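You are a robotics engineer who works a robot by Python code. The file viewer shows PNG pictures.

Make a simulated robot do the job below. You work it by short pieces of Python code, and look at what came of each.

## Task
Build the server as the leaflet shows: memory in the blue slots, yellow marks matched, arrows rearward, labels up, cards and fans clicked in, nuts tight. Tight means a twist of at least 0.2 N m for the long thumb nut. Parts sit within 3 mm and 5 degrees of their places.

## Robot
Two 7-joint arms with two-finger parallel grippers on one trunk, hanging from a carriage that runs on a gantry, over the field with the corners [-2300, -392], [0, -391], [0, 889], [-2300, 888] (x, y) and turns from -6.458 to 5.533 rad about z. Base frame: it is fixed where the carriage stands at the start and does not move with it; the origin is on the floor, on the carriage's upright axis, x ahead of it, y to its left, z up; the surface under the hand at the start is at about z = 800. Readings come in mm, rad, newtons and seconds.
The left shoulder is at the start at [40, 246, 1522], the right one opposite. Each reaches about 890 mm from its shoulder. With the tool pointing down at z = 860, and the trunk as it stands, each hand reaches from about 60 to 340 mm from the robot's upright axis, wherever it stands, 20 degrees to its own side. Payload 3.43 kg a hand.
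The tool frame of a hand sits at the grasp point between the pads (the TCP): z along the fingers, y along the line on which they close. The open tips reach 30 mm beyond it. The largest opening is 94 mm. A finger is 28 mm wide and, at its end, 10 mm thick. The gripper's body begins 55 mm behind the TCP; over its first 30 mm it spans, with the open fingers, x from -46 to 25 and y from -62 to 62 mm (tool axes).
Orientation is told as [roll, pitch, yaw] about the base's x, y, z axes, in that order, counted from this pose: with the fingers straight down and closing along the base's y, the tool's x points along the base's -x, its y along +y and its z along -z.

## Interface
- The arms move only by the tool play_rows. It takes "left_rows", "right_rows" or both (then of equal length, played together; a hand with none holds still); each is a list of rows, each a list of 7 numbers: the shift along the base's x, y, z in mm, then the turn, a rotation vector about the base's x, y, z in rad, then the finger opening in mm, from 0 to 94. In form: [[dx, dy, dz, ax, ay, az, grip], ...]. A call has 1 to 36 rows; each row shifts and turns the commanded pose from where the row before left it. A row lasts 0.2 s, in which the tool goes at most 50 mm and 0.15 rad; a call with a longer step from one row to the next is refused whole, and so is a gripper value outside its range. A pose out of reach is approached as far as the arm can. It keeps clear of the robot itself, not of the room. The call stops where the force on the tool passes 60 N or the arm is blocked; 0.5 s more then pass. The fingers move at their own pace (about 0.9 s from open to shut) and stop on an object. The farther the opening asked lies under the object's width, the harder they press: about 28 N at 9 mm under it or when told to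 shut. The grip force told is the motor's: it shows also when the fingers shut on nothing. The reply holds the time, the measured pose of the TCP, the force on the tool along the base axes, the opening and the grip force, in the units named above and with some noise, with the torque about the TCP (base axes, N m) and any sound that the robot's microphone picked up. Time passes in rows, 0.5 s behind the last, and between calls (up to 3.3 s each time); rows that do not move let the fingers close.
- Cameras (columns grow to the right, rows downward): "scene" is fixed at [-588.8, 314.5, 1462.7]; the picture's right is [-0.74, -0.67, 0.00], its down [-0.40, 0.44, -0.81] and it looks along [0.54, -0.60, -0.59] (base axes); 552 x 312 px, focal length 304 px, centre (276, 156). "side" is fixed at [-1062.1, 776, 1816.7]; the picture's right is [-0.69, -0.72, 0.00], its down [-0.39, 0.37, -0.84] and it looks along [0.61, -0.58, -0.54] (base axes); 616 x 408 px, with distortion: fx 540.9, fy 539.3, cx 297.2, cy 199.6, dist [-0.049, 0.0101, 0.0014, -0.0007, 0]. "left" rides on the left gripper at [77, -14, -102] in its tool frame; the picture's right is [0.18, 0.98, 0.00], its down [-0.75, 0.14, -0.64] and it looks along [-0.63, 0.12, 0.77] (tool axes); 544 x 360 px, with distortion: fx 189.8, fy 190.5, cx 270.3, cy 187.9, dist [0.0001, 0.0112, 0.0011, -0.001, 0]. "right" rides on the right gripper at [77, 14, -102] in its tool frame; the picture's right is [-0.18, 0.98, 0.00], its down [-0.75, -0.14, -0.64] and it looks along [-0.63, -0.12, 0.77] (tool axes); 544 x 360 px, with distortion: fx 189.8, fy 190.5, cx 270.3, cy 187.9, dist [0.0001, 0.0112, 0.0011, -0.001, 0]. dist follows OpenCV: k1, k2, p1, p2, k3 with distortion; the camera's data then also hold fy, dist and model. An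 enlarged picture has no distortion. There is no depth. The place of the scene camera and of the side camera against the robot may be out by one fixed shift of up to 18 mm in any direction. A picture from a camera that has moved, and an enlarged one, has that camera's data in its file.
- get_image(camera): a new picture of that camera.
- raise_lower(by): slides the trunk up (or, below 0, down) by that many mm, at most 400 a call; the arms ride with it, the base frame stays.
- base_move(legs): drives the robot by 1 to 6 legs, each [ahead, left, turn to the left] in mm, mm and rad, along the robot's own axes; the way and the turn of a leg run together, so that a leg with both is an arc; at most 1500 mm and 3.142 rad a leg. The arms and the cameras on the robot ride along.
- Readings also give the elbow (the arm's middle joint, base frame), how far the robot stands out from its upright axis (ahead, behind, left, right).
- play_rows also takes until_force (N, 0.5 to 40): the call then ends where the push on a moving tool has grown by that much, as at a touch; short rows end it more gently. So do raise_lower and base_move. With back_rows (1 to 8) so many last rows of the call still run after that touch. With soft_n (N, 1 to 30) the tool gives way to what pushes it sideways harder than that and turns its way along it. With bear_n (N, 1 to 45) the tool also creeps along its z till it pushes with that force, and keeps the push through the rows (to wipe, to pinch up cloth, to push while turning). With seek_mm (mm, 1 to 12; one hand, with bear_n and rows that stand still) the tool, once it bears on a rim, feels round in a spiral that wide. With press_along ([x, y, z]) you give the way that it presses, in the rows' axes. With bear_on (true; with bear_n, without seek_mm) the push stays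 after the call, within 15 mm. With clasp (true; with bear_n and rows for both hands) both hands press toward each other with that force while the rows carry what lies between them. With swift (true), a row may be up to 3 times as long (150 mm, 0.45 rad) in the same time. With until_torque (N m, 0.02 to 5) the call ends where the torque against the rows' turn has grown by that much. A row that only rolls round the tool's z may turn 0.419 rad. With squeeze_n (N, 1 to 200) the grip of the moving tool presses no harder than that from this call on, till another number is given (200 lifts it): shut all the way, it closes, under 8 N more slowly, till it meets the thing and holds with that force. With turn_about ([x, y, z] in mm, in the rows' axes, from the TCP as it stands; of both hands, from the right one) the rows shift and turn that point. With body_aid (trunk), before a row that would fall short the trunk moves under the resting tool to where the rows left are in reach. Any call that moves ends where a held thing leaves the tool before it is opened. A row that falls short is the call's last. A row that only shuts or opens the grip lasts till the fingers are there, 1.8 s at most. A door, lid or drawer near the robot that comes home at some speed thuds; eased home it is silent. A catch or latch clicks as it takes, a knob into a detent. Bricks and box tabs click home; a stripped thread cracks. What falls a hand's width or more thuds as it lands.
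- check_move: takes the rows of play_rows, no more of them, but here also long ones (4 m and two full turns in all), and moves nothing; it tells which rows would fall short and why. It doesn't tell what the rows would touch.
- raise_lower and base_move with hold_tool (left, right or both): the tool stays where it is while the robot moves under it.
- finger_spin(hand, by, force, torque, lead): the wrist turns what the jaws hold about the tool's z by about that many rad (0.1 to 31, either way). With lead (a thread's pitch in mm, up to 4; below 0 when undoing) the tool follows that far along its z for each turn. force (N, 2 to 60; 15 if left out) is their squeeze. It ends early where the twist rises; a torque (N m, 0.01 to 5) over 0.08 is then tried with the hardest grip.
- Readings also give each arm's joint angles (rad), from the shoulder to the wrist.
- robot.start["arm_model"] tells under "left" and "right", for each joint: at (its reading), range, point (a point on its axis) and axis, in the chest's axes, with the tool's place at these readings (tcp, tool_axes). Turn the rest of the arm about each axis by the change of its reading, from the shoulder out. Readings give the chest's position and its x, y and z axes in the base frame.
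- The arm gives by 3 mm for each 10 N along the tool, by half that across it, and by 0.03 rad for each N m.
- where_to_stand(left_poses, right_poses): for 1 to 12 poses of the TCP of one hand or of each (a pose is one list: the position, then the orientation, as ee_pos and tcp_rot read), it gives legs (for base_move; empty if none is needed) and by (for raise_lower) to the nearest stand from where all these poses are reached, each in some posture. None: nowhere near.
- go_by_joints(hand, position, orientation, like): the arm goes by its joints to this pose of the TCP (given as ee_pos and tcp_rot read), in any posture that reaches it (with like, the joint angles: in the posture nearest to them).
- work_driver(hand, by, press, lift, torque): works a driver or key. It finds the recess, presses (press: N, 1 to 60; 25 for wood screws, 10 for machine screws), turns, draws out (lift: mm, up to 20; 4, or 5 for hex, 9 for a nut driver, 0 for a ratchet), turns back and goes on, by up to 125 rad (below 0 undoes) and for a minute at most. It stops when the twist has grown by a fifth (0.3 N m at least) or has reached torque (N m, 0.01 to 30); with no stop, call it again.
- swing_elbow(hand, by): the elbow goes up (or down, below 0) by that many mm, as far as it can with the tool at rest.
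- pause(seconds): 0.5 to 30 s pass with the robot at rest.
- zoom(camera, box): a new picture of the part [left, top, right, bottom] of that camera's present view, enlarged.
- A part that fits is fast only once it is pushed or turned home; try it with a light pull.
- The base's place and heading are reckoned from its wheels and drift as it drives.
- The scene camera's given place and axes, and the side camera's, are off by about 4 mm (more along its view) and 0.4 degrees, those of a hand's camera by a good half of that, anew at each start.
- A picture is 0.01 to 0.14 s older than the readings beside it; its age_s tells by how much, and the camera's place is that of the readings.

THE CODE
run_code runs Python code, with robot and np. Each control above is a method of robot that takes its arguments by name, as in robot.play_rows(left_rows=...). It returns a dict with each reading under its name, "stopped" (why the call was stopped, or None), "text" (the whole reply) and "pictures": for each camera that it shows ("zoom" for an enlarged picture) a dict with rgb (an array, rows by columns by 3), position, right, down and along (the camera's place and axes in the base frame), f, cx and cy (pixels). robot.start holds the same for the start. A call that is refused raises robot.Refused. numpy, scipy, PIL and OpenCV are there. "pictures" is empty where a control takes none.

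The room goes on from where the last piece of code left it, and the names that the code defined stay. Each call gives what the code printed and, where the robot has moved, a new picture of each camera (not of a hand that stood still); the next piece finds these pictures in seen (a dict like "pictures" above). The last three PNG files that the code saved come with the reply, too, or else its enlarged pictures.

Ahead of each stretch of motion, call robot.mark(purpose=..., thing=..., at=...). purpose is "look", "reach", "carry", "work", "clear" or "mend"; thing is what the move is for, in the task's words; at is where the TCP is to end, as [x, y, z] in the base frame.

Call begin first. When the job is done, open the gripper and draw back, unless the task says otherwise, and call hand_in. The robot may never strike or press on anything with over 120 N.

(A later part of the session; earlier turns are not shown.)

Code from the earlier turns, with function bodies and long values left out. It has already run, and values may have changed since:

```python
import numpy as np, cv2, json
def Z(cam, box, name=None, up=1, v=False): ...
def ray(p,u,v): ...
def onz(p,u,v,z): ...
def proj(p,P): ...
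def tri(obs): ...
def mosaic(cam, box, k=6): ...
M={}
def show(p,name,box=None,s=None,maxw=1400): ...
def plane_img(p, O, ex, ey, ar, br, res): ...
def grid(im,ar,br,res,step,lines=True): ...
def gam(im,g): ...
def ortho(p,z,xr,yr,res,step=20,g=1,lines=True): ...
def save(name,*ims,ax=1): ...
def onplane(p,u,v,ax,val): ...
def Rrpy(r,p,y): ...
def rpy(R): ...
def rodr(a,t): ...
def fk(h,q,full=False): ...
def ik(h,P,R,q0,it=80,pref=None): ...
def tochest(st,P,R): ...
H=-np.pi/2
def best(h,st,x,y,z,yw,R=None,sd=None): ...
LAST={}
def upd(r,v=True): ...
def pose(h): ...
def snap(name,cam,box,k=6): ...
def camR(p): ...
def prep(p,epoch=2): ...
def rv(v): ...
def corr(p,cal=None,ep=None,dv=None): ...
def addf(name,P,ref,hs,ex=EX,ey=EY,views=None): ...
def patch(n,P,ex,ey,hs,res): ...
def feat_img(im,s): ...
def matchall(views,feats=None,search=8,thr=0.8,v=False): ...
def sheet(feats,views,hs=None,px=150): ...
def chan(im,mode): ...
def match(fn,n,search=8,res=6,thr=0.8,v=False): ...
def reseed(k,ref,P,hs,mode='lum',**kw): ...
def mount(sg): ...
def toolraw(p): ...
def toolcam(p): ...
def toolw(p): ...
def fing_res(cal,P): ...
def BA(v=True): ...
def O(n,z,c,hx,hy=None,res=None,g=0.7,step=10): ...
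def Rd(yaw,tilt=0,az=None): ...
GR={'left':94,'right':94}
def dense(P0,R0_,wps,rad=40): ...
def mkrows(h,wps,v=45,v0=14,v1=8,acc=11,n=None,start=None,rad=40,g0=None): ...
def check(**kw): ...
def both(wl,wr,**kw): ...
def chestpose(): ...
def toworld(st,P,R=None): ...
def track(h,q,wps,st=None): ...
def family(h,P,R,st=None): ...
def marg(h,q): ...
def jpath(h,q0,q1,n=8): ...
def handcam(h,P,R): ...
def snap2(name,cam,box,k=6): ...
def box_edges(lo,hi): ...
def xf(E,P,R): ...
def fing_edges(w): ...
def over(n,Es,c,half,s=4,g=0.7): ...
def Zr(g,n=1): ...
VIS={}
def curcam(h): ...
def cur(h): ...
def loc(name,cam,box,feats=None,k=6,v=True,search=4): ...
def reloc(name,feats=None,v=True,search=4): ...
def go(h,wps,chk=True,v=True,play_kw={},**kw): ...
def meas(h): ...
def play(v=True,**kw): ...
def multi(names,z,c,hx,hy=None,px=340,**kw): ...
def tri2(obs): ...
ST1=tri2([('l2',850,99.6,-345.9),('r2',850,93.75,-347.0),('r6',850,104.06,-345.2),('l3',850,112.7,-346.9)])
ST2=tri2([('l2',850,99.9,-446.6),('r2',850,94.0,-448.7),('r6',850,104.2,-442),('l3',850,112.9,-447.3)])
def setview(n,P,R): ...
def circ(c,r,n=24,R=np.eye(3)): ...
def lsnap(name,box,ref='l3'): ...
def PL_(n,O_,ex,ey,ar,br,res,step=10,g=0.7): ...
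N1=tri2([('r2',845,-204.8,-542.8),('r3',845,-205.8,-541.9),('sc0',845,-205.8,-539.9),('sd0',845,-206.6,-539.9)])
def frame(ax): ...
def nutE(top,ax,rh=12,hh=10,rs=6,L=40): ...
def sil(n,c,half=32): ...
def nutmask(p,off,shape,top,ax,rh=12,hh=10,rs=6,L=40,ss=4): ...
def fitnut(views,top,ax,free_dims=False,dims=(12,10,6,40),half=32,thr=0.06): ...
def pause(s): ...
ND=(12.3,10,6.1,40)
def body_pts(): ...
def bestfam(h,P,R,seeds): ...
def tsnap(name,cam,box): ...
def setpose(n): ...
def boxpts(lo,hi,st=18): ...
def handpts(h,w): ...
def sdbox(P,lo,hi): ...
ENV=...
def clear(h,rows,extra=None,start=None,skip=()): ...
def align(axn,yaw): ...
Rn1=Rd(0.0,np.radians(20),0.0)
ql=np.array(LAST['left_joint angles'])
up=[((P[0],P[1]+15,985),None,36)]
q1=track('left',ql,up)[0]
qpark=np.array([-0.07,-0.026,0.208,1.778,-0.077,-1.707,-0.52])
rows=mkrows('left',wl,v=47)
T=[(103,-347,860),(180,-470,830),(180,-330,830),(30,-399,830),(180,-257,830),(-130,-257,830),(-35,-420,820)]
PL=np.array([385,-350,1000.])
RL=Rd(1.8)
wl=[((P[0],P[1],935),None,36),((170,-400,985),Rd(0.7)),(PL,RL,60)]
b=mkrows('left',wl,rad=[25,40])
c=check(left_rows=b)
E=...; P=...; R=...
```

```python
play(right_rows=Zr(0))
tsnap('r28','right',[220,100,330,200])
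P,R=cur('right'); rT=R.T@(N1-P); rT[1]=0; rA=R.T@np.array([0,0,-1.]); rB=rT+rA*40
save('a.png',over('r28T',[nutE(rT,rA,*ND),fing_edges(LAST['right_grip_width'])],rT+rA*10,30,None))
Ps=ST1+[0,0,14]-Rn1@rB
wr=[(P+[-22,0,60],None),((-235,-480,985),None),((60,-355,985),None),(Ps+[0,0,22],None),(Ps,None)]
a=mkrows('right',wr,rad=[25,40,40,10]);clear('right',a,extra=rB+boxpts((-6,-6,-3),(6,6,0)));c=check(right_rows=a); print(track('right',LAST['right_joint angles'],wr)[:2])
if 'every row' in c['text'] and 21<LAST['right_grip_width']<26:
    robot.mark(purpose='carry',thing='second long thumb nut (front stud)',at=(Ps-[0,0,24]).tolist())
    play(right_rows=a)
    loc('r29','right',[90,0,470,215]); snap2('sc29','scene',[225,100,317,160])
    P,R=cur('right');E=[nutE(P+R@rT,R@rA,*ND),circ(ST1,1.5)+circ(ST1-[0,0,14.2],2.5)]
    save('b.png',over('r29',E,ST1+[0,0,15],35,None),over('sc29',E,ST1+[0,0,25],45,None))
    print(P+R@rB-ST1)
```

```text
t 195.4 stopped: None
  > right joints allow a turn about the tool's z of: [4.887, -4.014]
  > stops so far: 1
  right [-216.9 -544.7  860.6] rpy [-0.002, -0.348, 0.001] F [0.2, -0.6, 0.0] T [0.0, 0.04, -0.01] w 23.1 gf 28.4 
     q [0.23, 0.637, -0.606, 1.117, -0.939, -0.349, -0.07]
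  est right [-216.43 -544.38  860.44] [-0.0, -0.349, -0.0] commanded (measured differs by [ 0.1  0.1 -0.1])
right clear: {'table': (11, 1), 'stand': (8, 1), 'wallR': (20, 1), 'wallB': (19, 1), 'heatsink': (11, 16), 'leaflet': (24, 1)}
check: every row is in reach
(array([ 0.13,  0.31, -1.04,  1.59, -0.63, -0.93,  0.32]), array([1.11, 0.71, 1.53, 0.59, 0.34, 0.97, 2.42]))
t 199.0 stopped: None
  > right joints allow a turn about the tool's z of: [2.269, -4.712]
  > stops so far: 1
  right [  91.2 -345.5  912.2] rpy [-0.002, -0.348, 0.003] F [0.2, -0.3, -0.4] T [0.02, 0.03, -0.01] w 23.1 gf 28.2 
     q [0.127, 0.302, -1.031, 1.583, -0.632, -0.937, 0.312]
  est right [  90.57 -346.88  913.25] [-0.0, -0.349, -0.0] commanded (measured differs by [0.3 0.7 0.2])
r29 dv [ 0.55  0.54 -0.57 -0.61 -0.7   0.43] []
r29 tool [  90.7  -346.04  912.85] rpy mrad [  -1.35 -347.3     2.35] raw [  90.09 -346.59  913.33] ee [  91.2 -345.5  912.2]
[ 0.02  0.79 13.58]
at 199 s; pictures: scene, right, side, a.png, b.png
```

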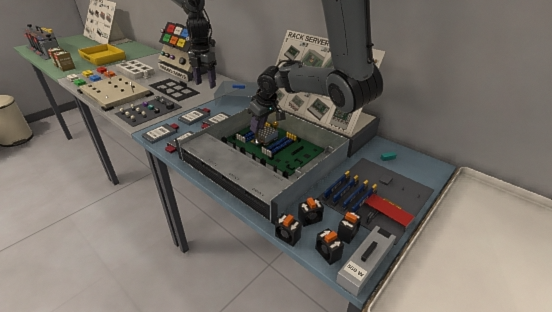

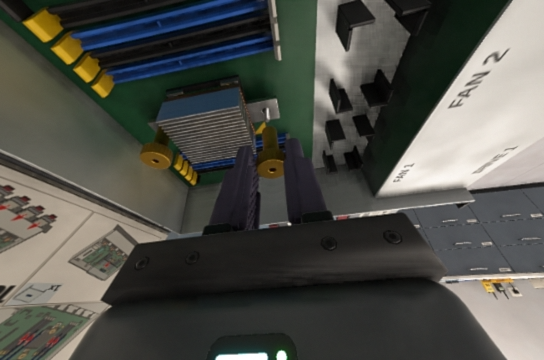

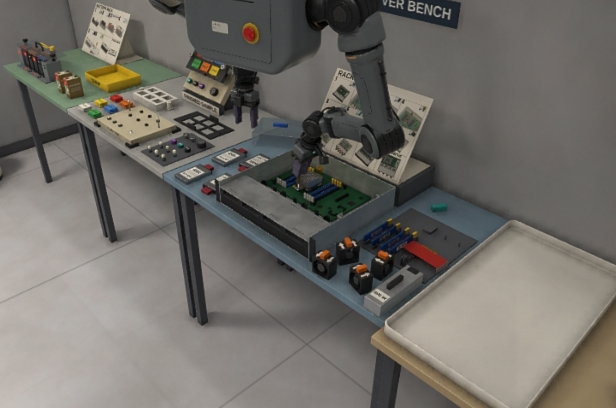

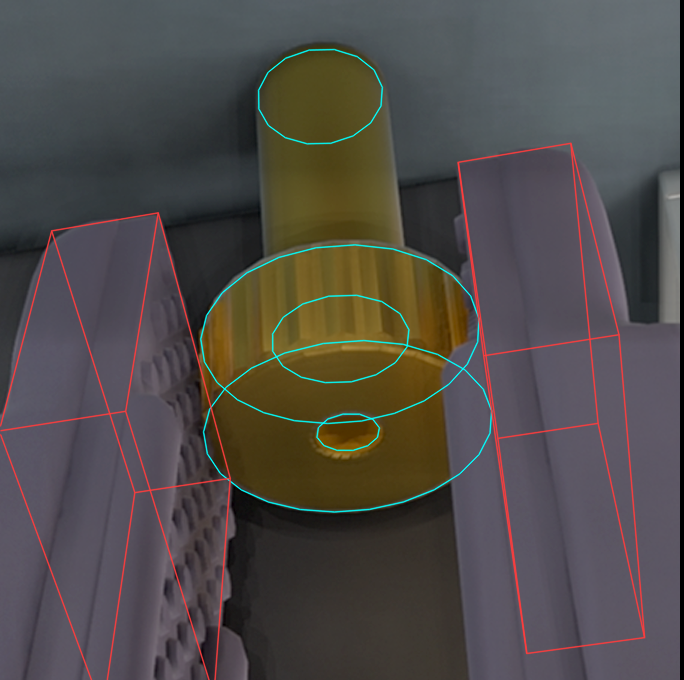

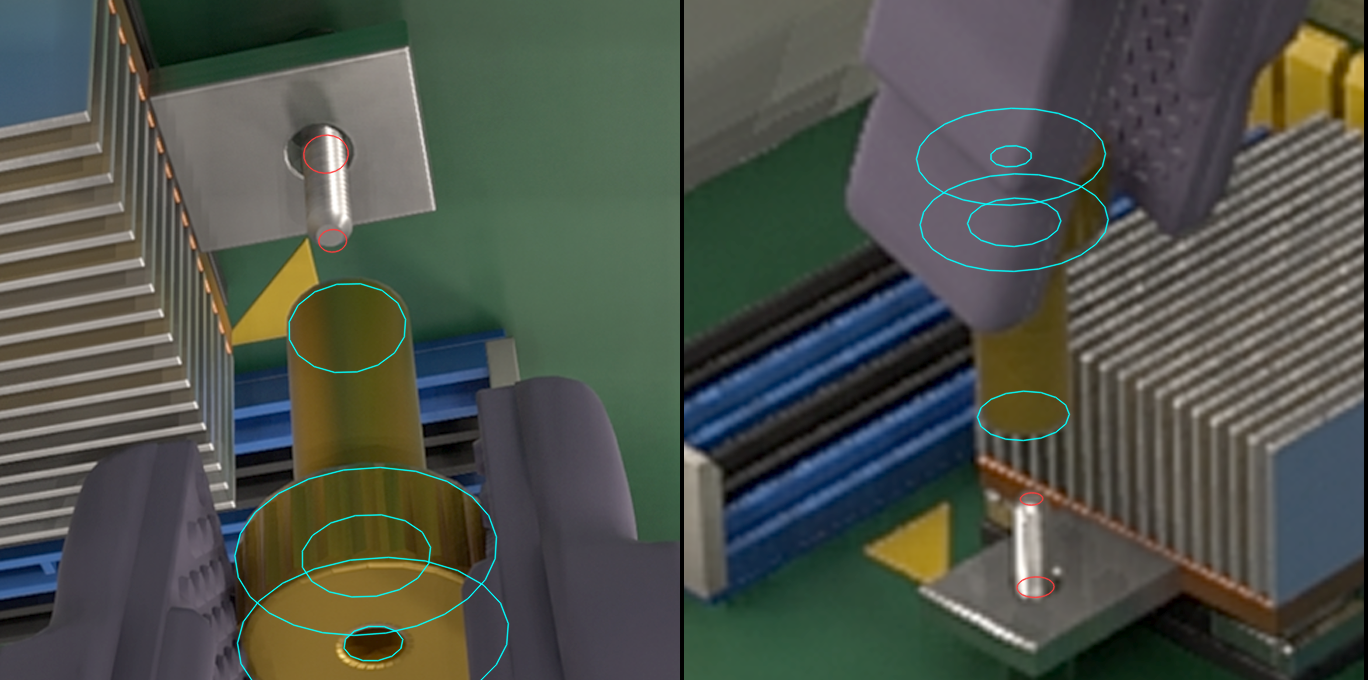

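```python
rows=[[0.1,-0.8,-4,0,0,0,0],[0,0,-4,0,0,0,0],[0,0,-3,0,0,0,0]]+[[0,0,-1.5,0,0,0,0]]*11
r=play(right_rows=rows,until_force=3)
P,R=cur('right');print(P+R@rB-ST1)
snap2('r30','right',[220,80,330,200]); setview('r30',P,R); snap2('sc30','scene',[225,100,317,160])
E=[nutE(ST1+[0,0,29.8],(0,0,-1),*ND)]
save('b.png',over('r30',E,ST1+[0,0,10],35,None),over('sc30',E,ST1+[0,0,15],45,None))
```

```text
t 202.4 stopped: stopped in row 14 (right hand): the force on the tool changed by as much as was asked; the commanded pose now lies on the row's line, as far along as the tool got
  > right joints allow a turn about the tool's z of: [2.269, -4.538]
  > stops so far: 1
  > stopped in row 14 (right hand): the force on the tool changed by as much as was asked; the commanded pose now lies on the row's line, as far along as the tool got
  right [  90.8 -348.3  888.7] rpy [-0.003, -0.35, 0.003] F [0.4, 0.7, -0.7] T [-0.01, -0.01, 0.02] w 23.1 gf 27.8 
     q [0.143, 0.29, -1.07, 1.492, -0.557, -0.873, 0.26]
  est right [  90.94 -347.76  888.62] [-0.002, -0.349, 0.003] measured
[  0.39  -0.93 -10.63]
at 202 s; pictures: scene, right, side, b.png
```

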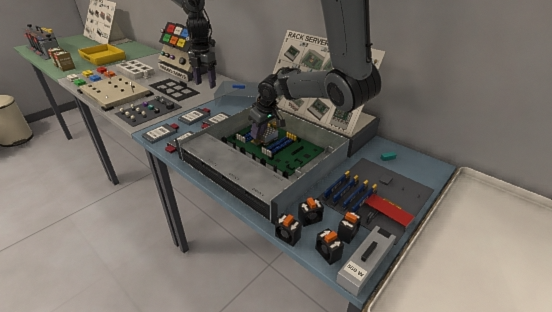

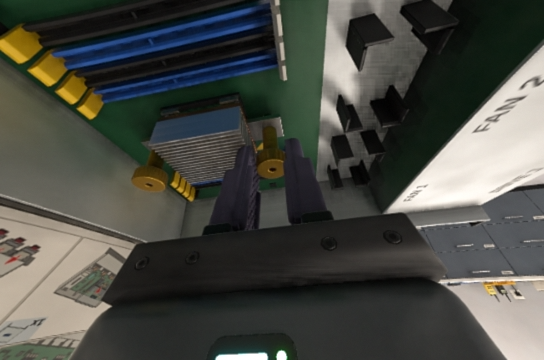

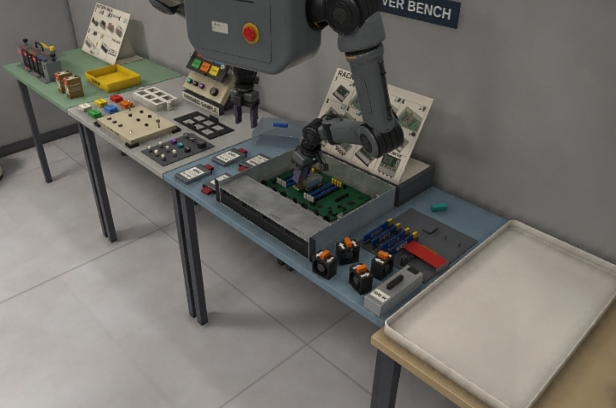

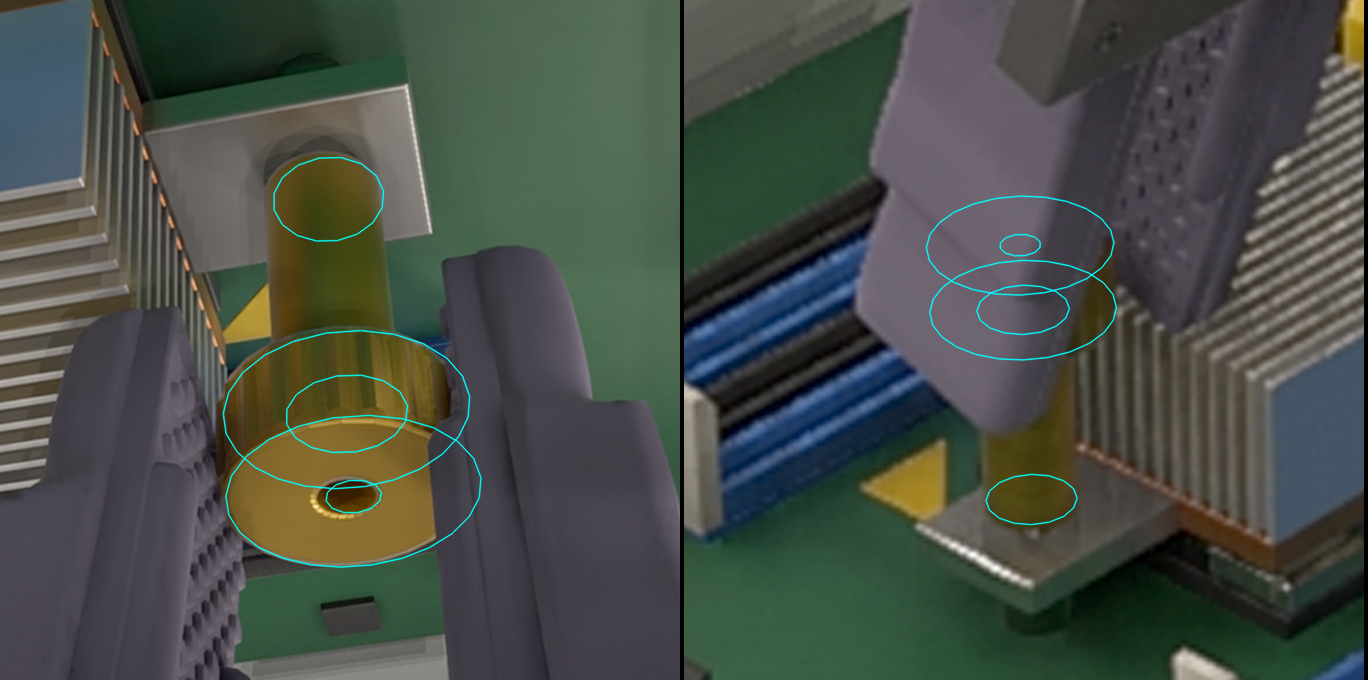

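```python
P,R=cur('right'); P=P+[-0.2,0.6,0]; VIS['right']=(LAST['clock'],(P,R))
robot.mark(purpose='work',thing='second long thumb nut (front stud)',at=[ST1[0],ST1[1],886.5])
rows=Zr(33)+mkrows('right',[((ST1[0],ST1[1],890.5),Rd(0.0),33)],g0=33,v=30)
play(right_rows=rows)
r=upd(robot.finger_spin(hand='right',by=31,force=15,torque=0.35,lead=0.8),'right'); GR['right']=r['right_grip_width']
loc('r31','right',[90,0,470,215])
save('a.png',*[over('r31',[nutE(ST1+[0,0,zz-ST1[2]],(0,0,-1),*ND)],ST1+[0,0,10],28,None) for zz in(868,866.4)])
P,R=cur('right');print(R.T@(ST1+[0,0,25.8]-P))
```

```text
t 204.7 stopped: None
  > right joints allow a turn about the tool's z of: [2.967, -4.887]
  > stops so far: 1
  right [ 102.6 -348.1  888.9] rpy [0.003, 0.003, -0.004] F [-0.8, 0.4, -0.1] T [-0.01, 0.01, -0.02] w 33.1 gf 0.0 
     q [0.182, 0.056, -1.004, 1.304, -0.726, -1.29, 0.339]
  est right [ 103.15 -346.88  890.5 ] [0.0, 0.0, -0.0] commanded (measured differs by [-0.6 -0.8 -1.4])
t 267.9 stopped: None
  > stops so far: 1
  > fingers rolled: 18.326
  > strokes: 7
  right [ 103.5 -348.7  887.8] rpy [-0.011, 0.0, -2.642] F [-0.9, 0.6, 0.3] T [0.01, -0.02, 0.02] w 36.9 gf 0.1 
     q [-0.093, -0.148, -0.846, 1.304, 0.668, -1.307, 1.471]
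r31 dv [-0.56  1.38 -0.37  1.17  0.97  0.62] [('tri', 0.02)]
r31 tool [ 103.13 -348.6   888.16] rpy mrad [  -10.54     0.21 -2642.92] raw [ 103.77 -350.05  888.49] ee [ 103.5 -348.7  887.8]
[ 0.84 -1.27 21.65]
at 268 s; pictures: scene, right, side, a.png
```

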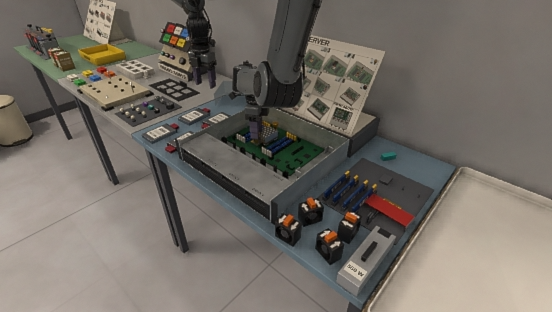

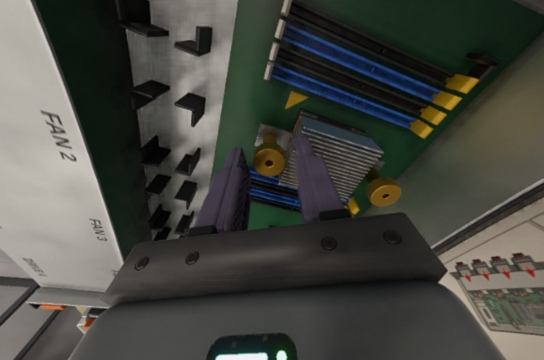

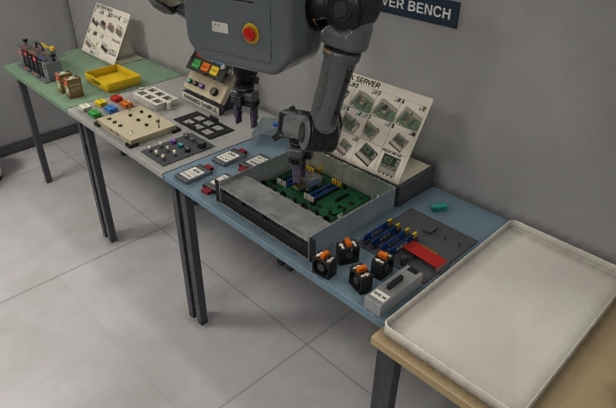

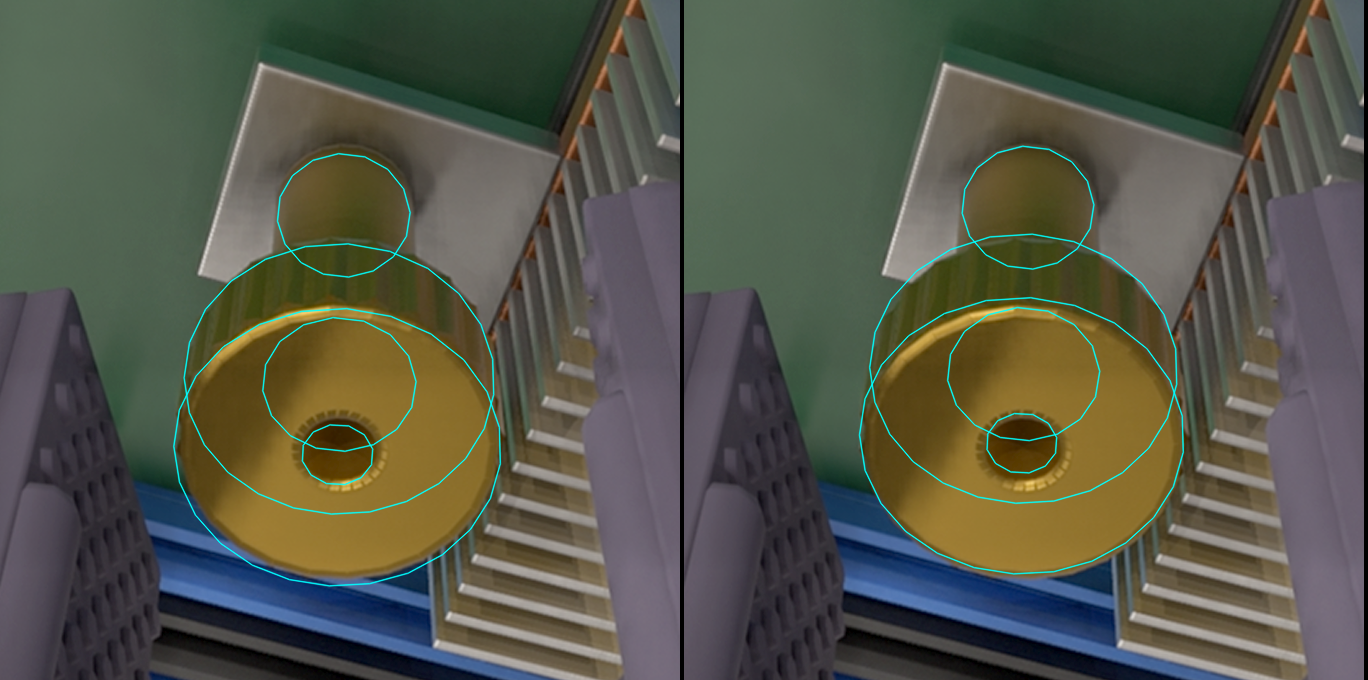

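```python
play(right_rows=[[0,1.5,-1.2,0.008,0,0,36]])
r=upd(robot.finger_spin(hand='right',by=17,force=20,torque=0.35,lead=0.8),'right'); GR['right']=r['right_grip_width']
```

```text
t 268.7 stopped: None
  > right joints allow a turn about the tool's z of: [0.0, -6.283]
  > stops so far: 1
  right [ 104.8 -347.7  887.3] rpy [-0.017, -0.001, -2.64] F [0.2, -0.2, 0.5] T [0.0, 0.0, 0.0] w 39.9 gf 0.0 
     q [-0.089, -0.152, -0.848, 1.293, 0.67, -1.311, 1.473]
  est right [ 103.13 -347.1   886.96] [-0.018, 0.004, -2.643] commanded (measured differs by [ 1.3  0.  -0.2])
t 305.2 stopped: it turns too hard, or the strokes slip, at about 0.21 N m
  > stops so far: 1
  > fingers rolled: 3.752
  > strokes: 4
  > stopped: it turns too hard, or the strokes slip, at about 0.21 N m
  right [ 104.4 -347.5  887. ] rpy [0.005, 0.016, -0.828] F [-0.8, 0.4, -0.5] T [-0.02, -0.04, 0.01] w 35.1 gf 0.0 
     q [0.082, 0.03, -0.927, 1.332, -0.436, -1.349, 0.815]
at 305 s; pictures: scene, right, side
```

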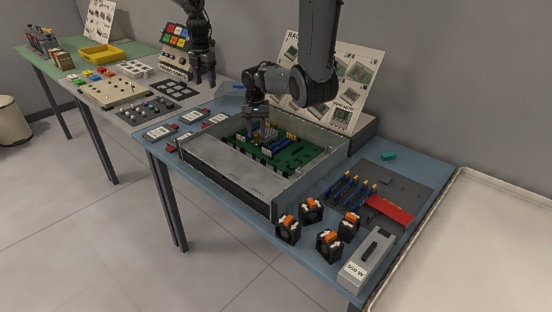

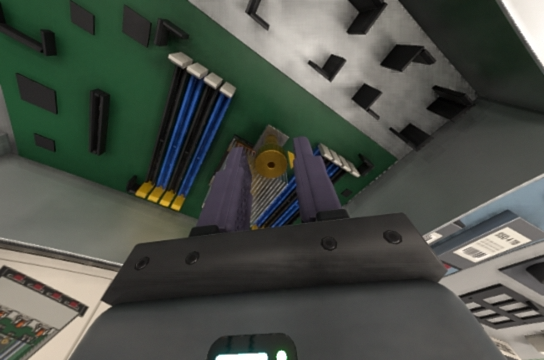

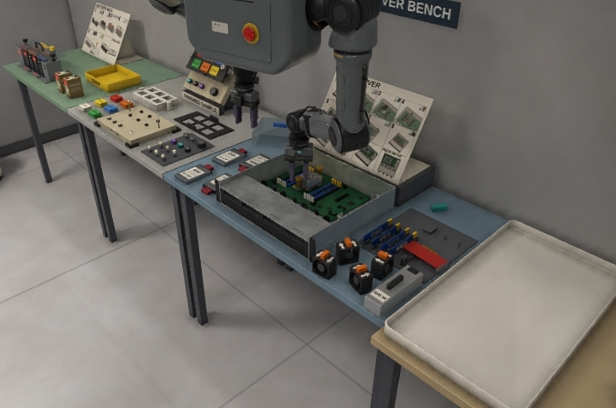

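```python
loc('r32','right',[90,0,470,215])
P,R=cur('right');d=R.T@(ST1+[0,0,25.7]-P);print(d)
rows=mkrows('right',[((ST1[0],ST1[1],885.8),Rd(rpy(R)[2]),34)])+Zr(0)
play(right_rows=rows,squeeze_n=200)
tsnap('r33','right',[225,120,316,190])
r=play(right_rows=[[0,0,-0.005,0,0,-0.03,0]]*16+Zr(0,2),until_torque=0.42)
tsnap('r34','right',[225,120,316,190])
save('a.png',*[gam(plane_img(M[n],[0,0,19],[0,1,0],[1,0,0],(-16,16),(-16,22),20),0.6) for n in('r33T','r34T')])
```

```text
r32 dv [-0.31  0.8   0.32  0.26 -0.52 -0.22] [('chip4', 0.02), ('chip5', 0.01)]
r32 tool [ 103.43 -347.25  887.17] rpy mrad [   4.38   16.94 -829.18] raw [ 103.7  -348.07  886.85] ee [ 104.4 -347.5  887. ]
[ 0.1  -0.05 20.75]
t 306.1 stopped: None
  > right joints allow a turn about the tool's z of: [2.269, -5.76]
  > stops so far: 1
  right [ 103.8 -346.6  886. ] rpy [0.003, 0.006, -0.828] F [-0.3, -0.3, 0.2] T [-0.01, 0.02, 0.03] w 22.2 gf 28.0 
     q [0.084, 0.037, -0.937, 1.333, -0.429, -1.339, 0.817]
  est right [ 103.15 -346.88  885.8 ] [0.0, 0.0, -0.829] commanded (measured differs by [-0.4  0.1  0.1])
t 310.6 stopped: None
  > right joints allow a turn about the tool's z of: [1.745, -6.283]
  > stops so far: 1
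  right [ 103.8 -346.3  885.9] rpy [0.001, 0.002, -1.298] F [-0.4, -0.9, 0.9] T [0.0, 0.05, 0.24] w 22.1 gf 27.4 
     q [0.03, 0.024, -0.925, 1.358, -0.185, -1.353, 1.044]
  est right [ 103.15 -346.88  885.72] [0.0, 0.0, -1.309] commanded (measured differs by [0.5 0.  0.2])
at 311 s; pictures: scene, right, side, a.png
```

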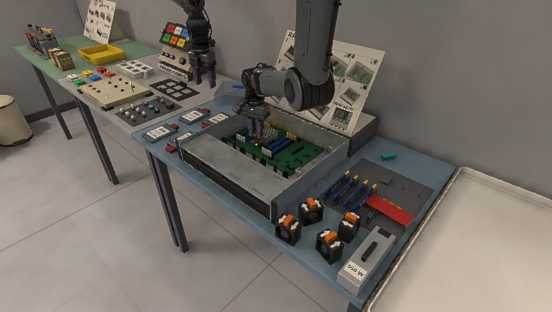

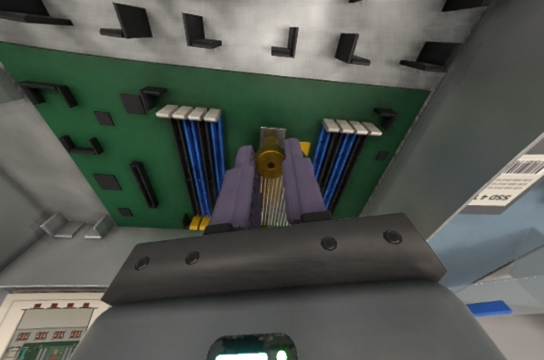

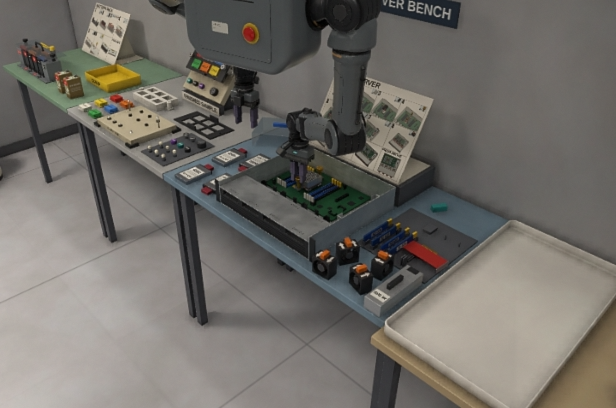

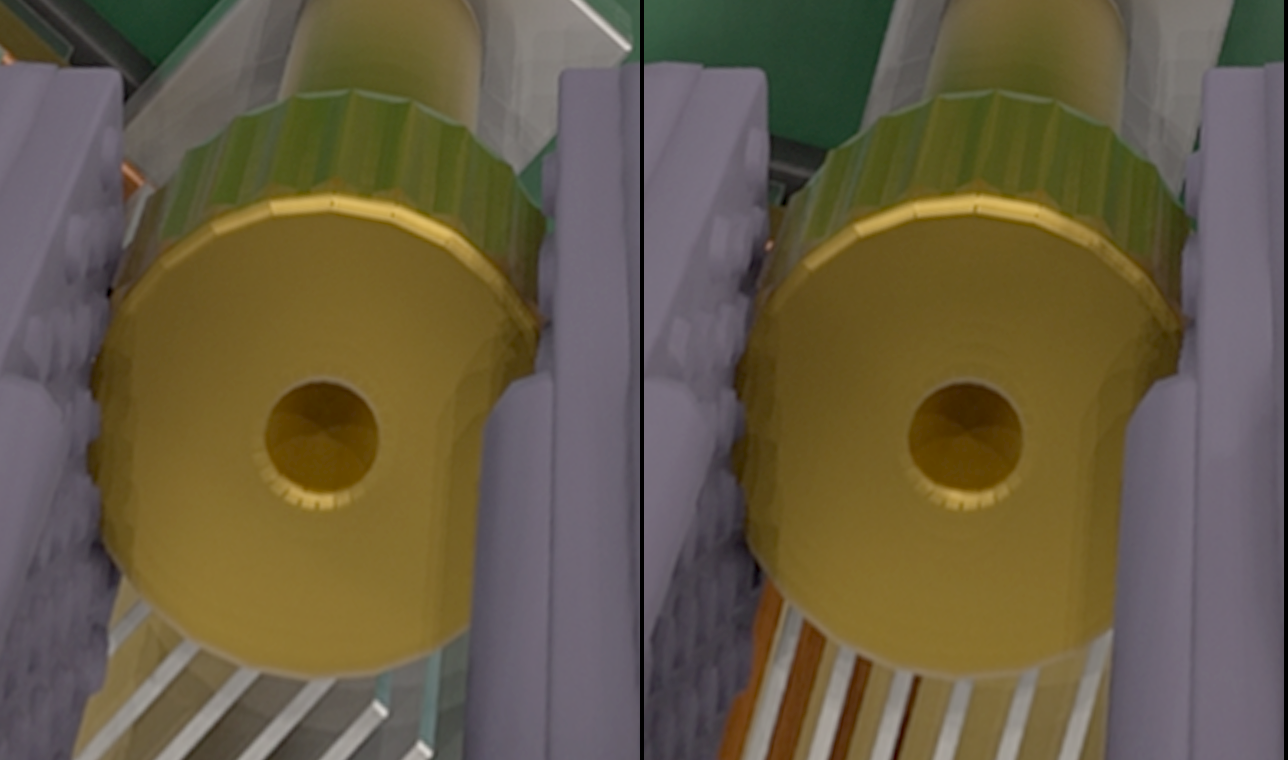

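```python
r=play(right_rows=[[0,0,-0.005,0,0,-0.04,0]]*12+Zr(0,1),until_torque=0.22)
```

```text
t 314.3 stopped: None
  > right joints allow a turn about the tool's z of: [1.222, -6.283]
  > stops so far: 1
  right [ 103.9 -346.3  885.9] rpy [0.004, 0.0, -1.775] F [2.4, 0.8, 0.3] T [0.04, 0.07, 0.35] w 22.1 gf 27.9 
     q [-0.014, -0.003, -0.915, 1.365, 0.059, -1.354, 1.271]
  est right [ 103.15 -346.88  885.66] [0.0, 0.0, -1.789] commanded (measured differs by [-0.5  0.2  0. ])
at 314 s; pictures: scene, right, side
```

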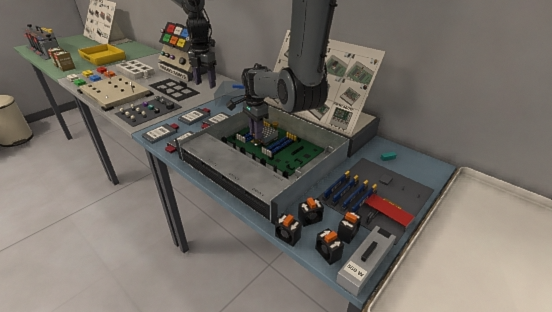

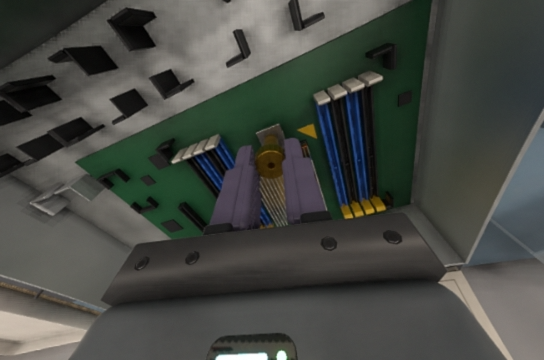

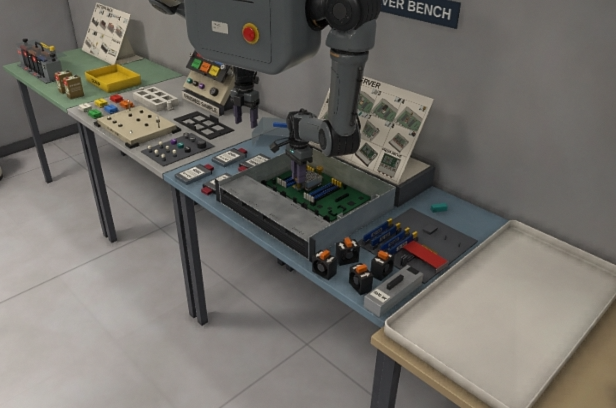

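```python
P,R=cur('right')
robot.mark(purpose='work',thing='long thumb nut (rear stud), final turn',at=[ST2[0],ST2[1],885.8])
wr=[((P[0],P[1],908),None,36),((ST2[0],ST2[1],908),Rd(-1.15)),((ST2[0],ST2[1],885.8),None)]
rows=Zr(36)+mkrows('right',wr,g0=36,rad=[10,10],v1=5);clear('right',rows,skip=('nutR',));c=check(right_rows=rows)
if 'every row' in c['text']:
    play(right_rows=rows+Zr(0))
    r=play(right_rows=[[0,0,-0.005,0,0,-0.04,0]]*10+Zr(0,1),until_torque=0.45)
```

```text
right clear: {'wallB': (40, 11), 'heatsink': (4, 11)}
check: every row is in reach
t 318.0 stopped: None
  > right joints allow a turn about the tool's z of: [1.222, -5.934]
  > stops so far: 1
  right [ 103.7 -449.3  885.3] rpy [-0.001, 0.005, -1.148] F [-0.1, -0.9, -0.6] T [0.04, -0.09, 0.01] w 22.6 gf 27.5 
     q [0.185, -0.066, -0.724, 1.14, -0.3, -1.316, 0.798]
  est right [ 103.38 -450.85  885.8 ] [-0.0, 0.0, -1.15] commanded (measured differs by [-0.3  0.8 -0.9])
t 321.1 stopped: None
  > right joints allow a turn about the tool's z of: [0.698, -6.283]
  > stops so far: 1
  right [ 104.  -449.4  885.3] rpy [0.006, 0.003, -1.537] F [3.2, 1.1, 0.5] T [0.02, -0.04, 0.33] w 22.8 gf 28.5 
     q [0.143, -0.091, -0.696, 1.159, -0.108, -1.323, 0.979]
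  est right [ 103.38 -450.85  885.75] [-0.0, 0.0, -1.55] commanded (measured differs by [ 0.8 -0.1 -0.3])
at 321 s; pictures: scene, right, side
```

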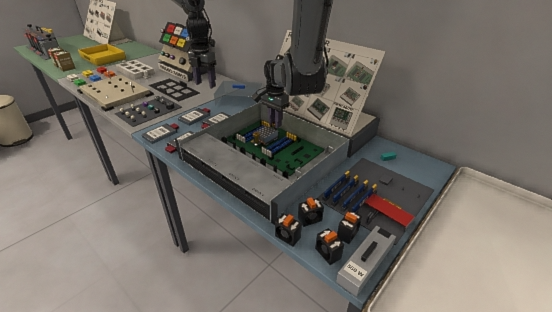

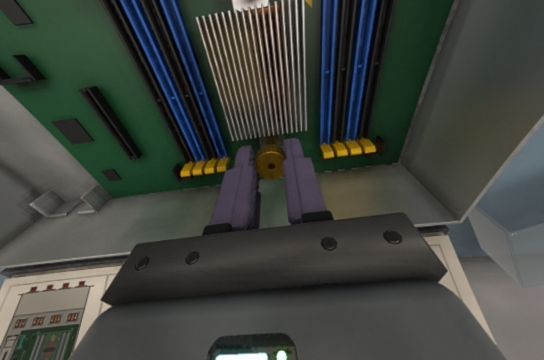

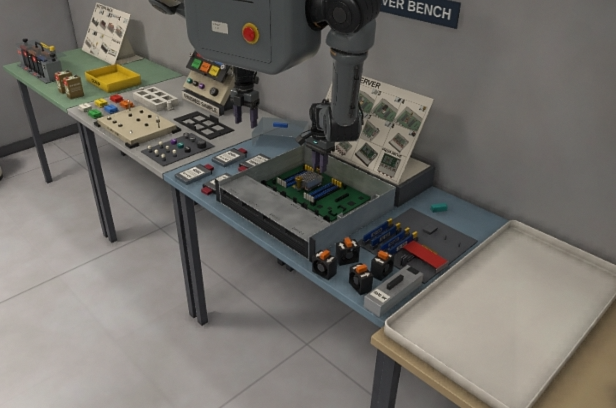

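```python
ENV['nutF']=((91,-359,826),(116,-334,868))
save('a.png',multi(['r2','sc0'],840,(-298,-350),68,80,px=680))
save('b.png',*[PL_(n,[xx,0,0],[0,1,0],[0,0,1],(-430,-270),(800,855),8,10) for n,xx in(('sd0',-250.5),('sc0',-250.5),('r3',-250.5))],ax=0)
save('c.png',multi(['l2','r6'],819,(41,-399),30,80,px=340),multi(['r6','l3'],819,(165,-399),30,80,px=340))
```

```text
at 321 s; pictures: a.png, b.png, c.png
```

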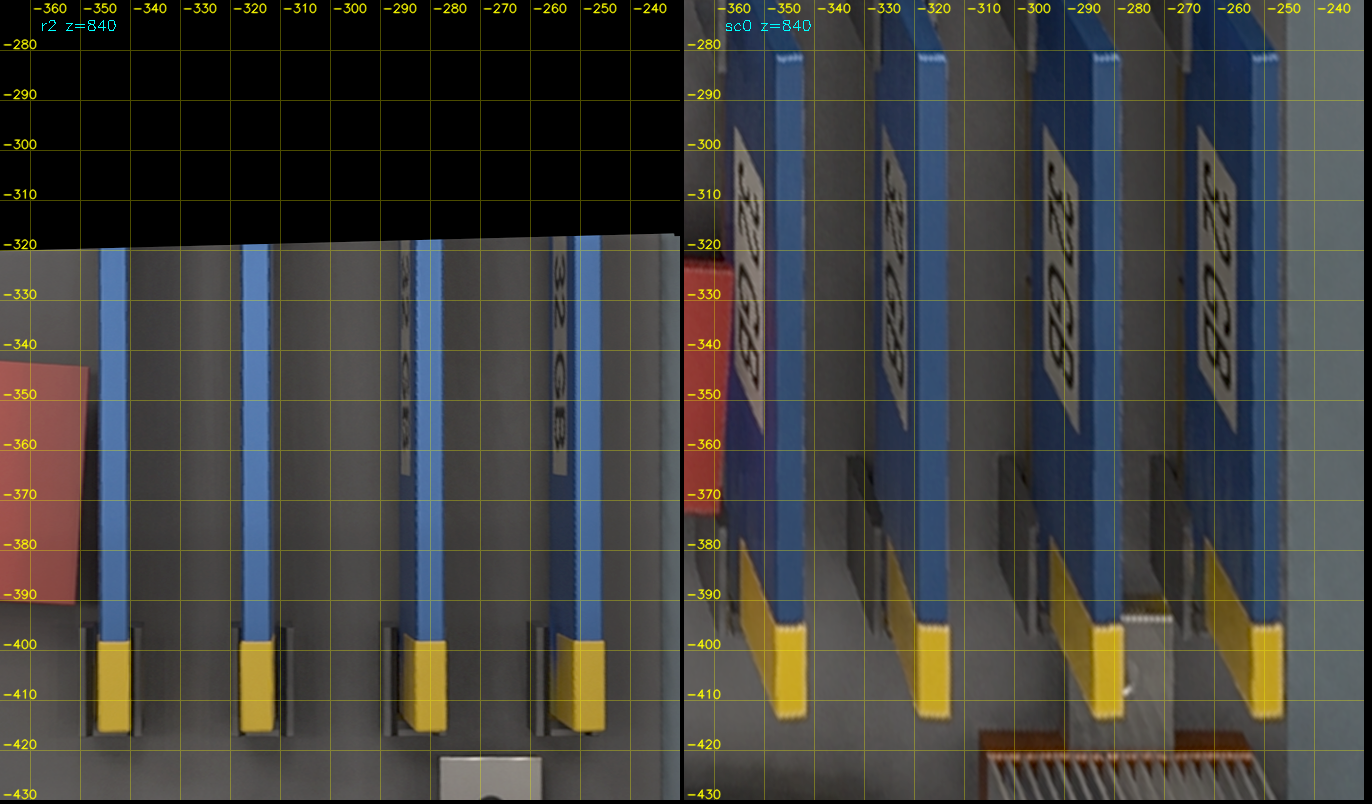

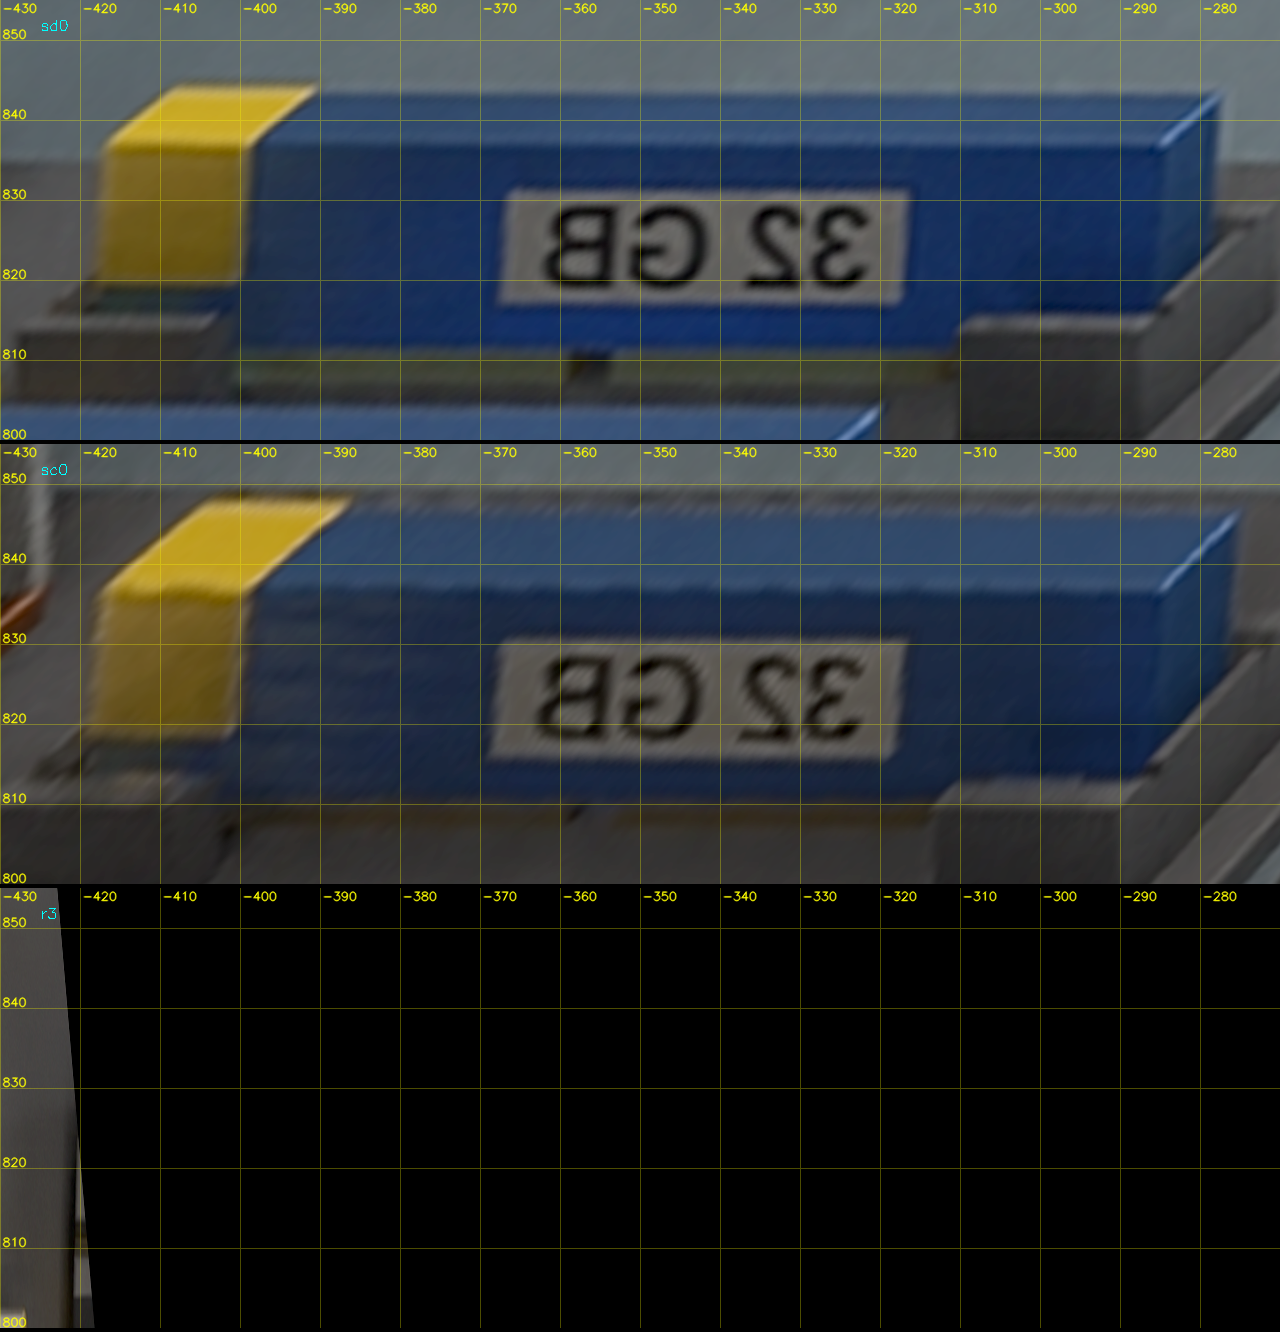

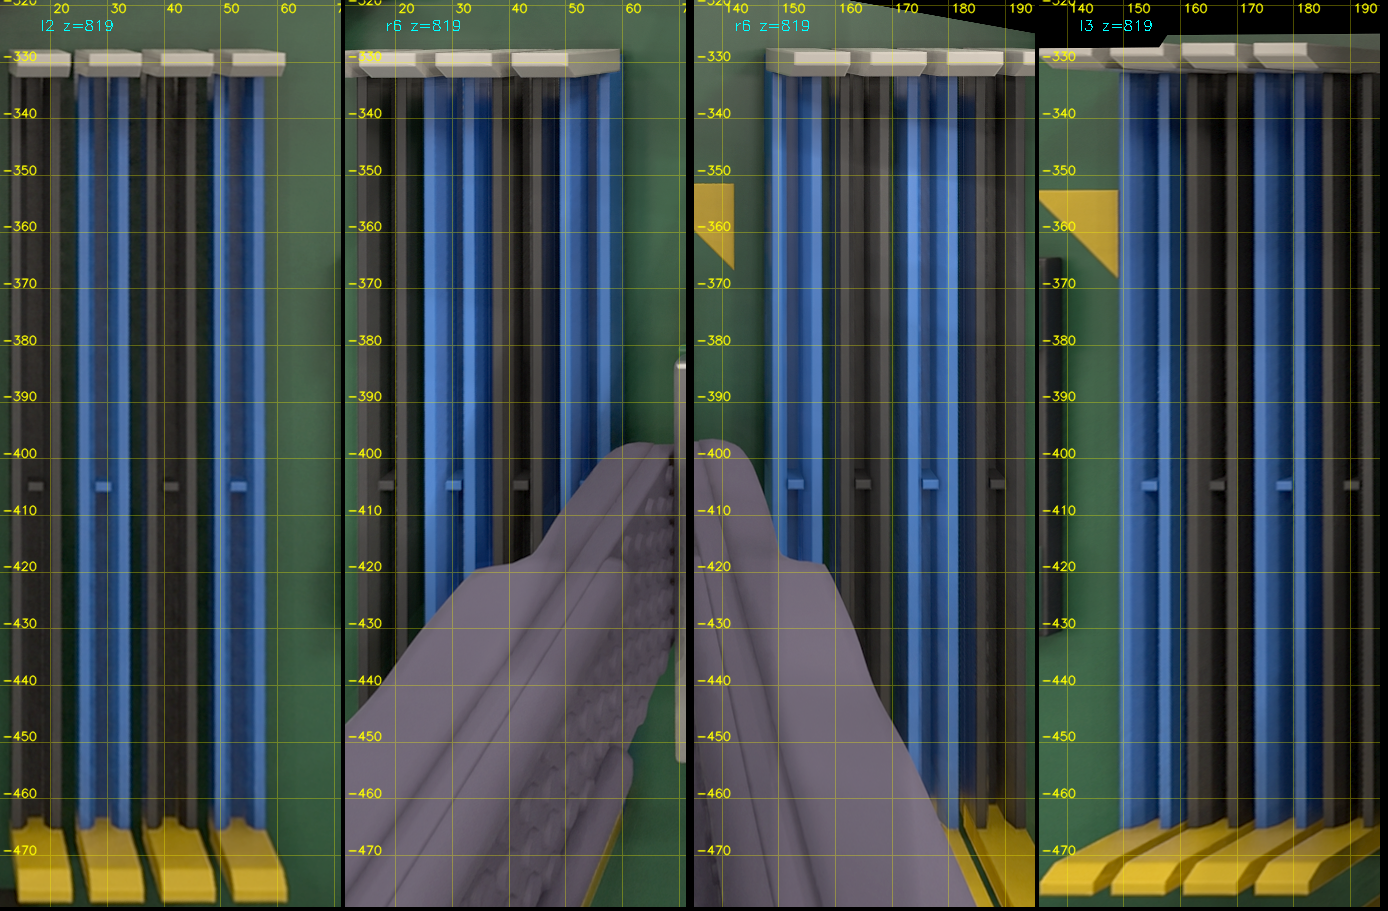

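```python
DX=[-247.9,-279.7,-313.8,-343.3]; DY=-350.4; DZ=837.3
SX=[177.2,153.3,53.2,29.3]; SY=-398.7
def pick_dimm(i,first):
    P,R=cur('right'); Pg=np.array([DX[i],DY,DZ+17.5])
    robot.mark(purpose='reach',thing='memory module %d'%(i+1),at=Pg.tolist())
    wr=first+[((-170,DY-10,945),Rd(H),18),((Pg[0],DY,925),None),(Pg+[0,0,22],None),(Pg,None)]
    rows=mkrows('right',wr,rad=[20,35,40,25,5][-(len(wr)-1):],v1=6,acc=10); clear('right',rows,skip=('dimms','nutR'))
    c=robot.check_move(right_rows=rows); assert 'every row' in c['text'],c['text']
    play(right_rows=rows)
P,R=cur('right')
robot.mark(purpose='clear',thing='long thumb nut (rear stud)',at=[P[0],P[1],930])
play(right_rows=Zr(36),v=False)
pick_dimm(0,[((P[0],P[1],925),None,36),((50,-425,945),None,18)])
snap2('r35','right',[200,0,350,215]); setview('r35',*cur('right'))
save('a.png',multi(['r35'],DZ,(DX[0]-10,DY),30,80,px=340))
```

```text
right clear: {'table': (23, 15), 'wallR': (21, 10), 'heatsink': (17, 1)}
t 325.4 stopped: None
  > right joints allow a turn about the tool's z of: [1.222, -5.585]
  > stops so far: 1
  right [-246.9 -352.   855.3] rpy [0.003, 0.004, -1.567] F [-0.3, 0.4, -0.7] T [-0.03, -0.01, 0.01] w 17.8 gf 0.2 
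     q [-0.559, 0.15, 0.07, 1.703, -0.394, -1.124, 0.579]
  est right [-247.9 -350.4  854.8] [0.0, 0.0, -1.571] commanded (measured differs by [2.  0.3 1. ])
at 325 s; pictures: scene, right, side, a.png
```

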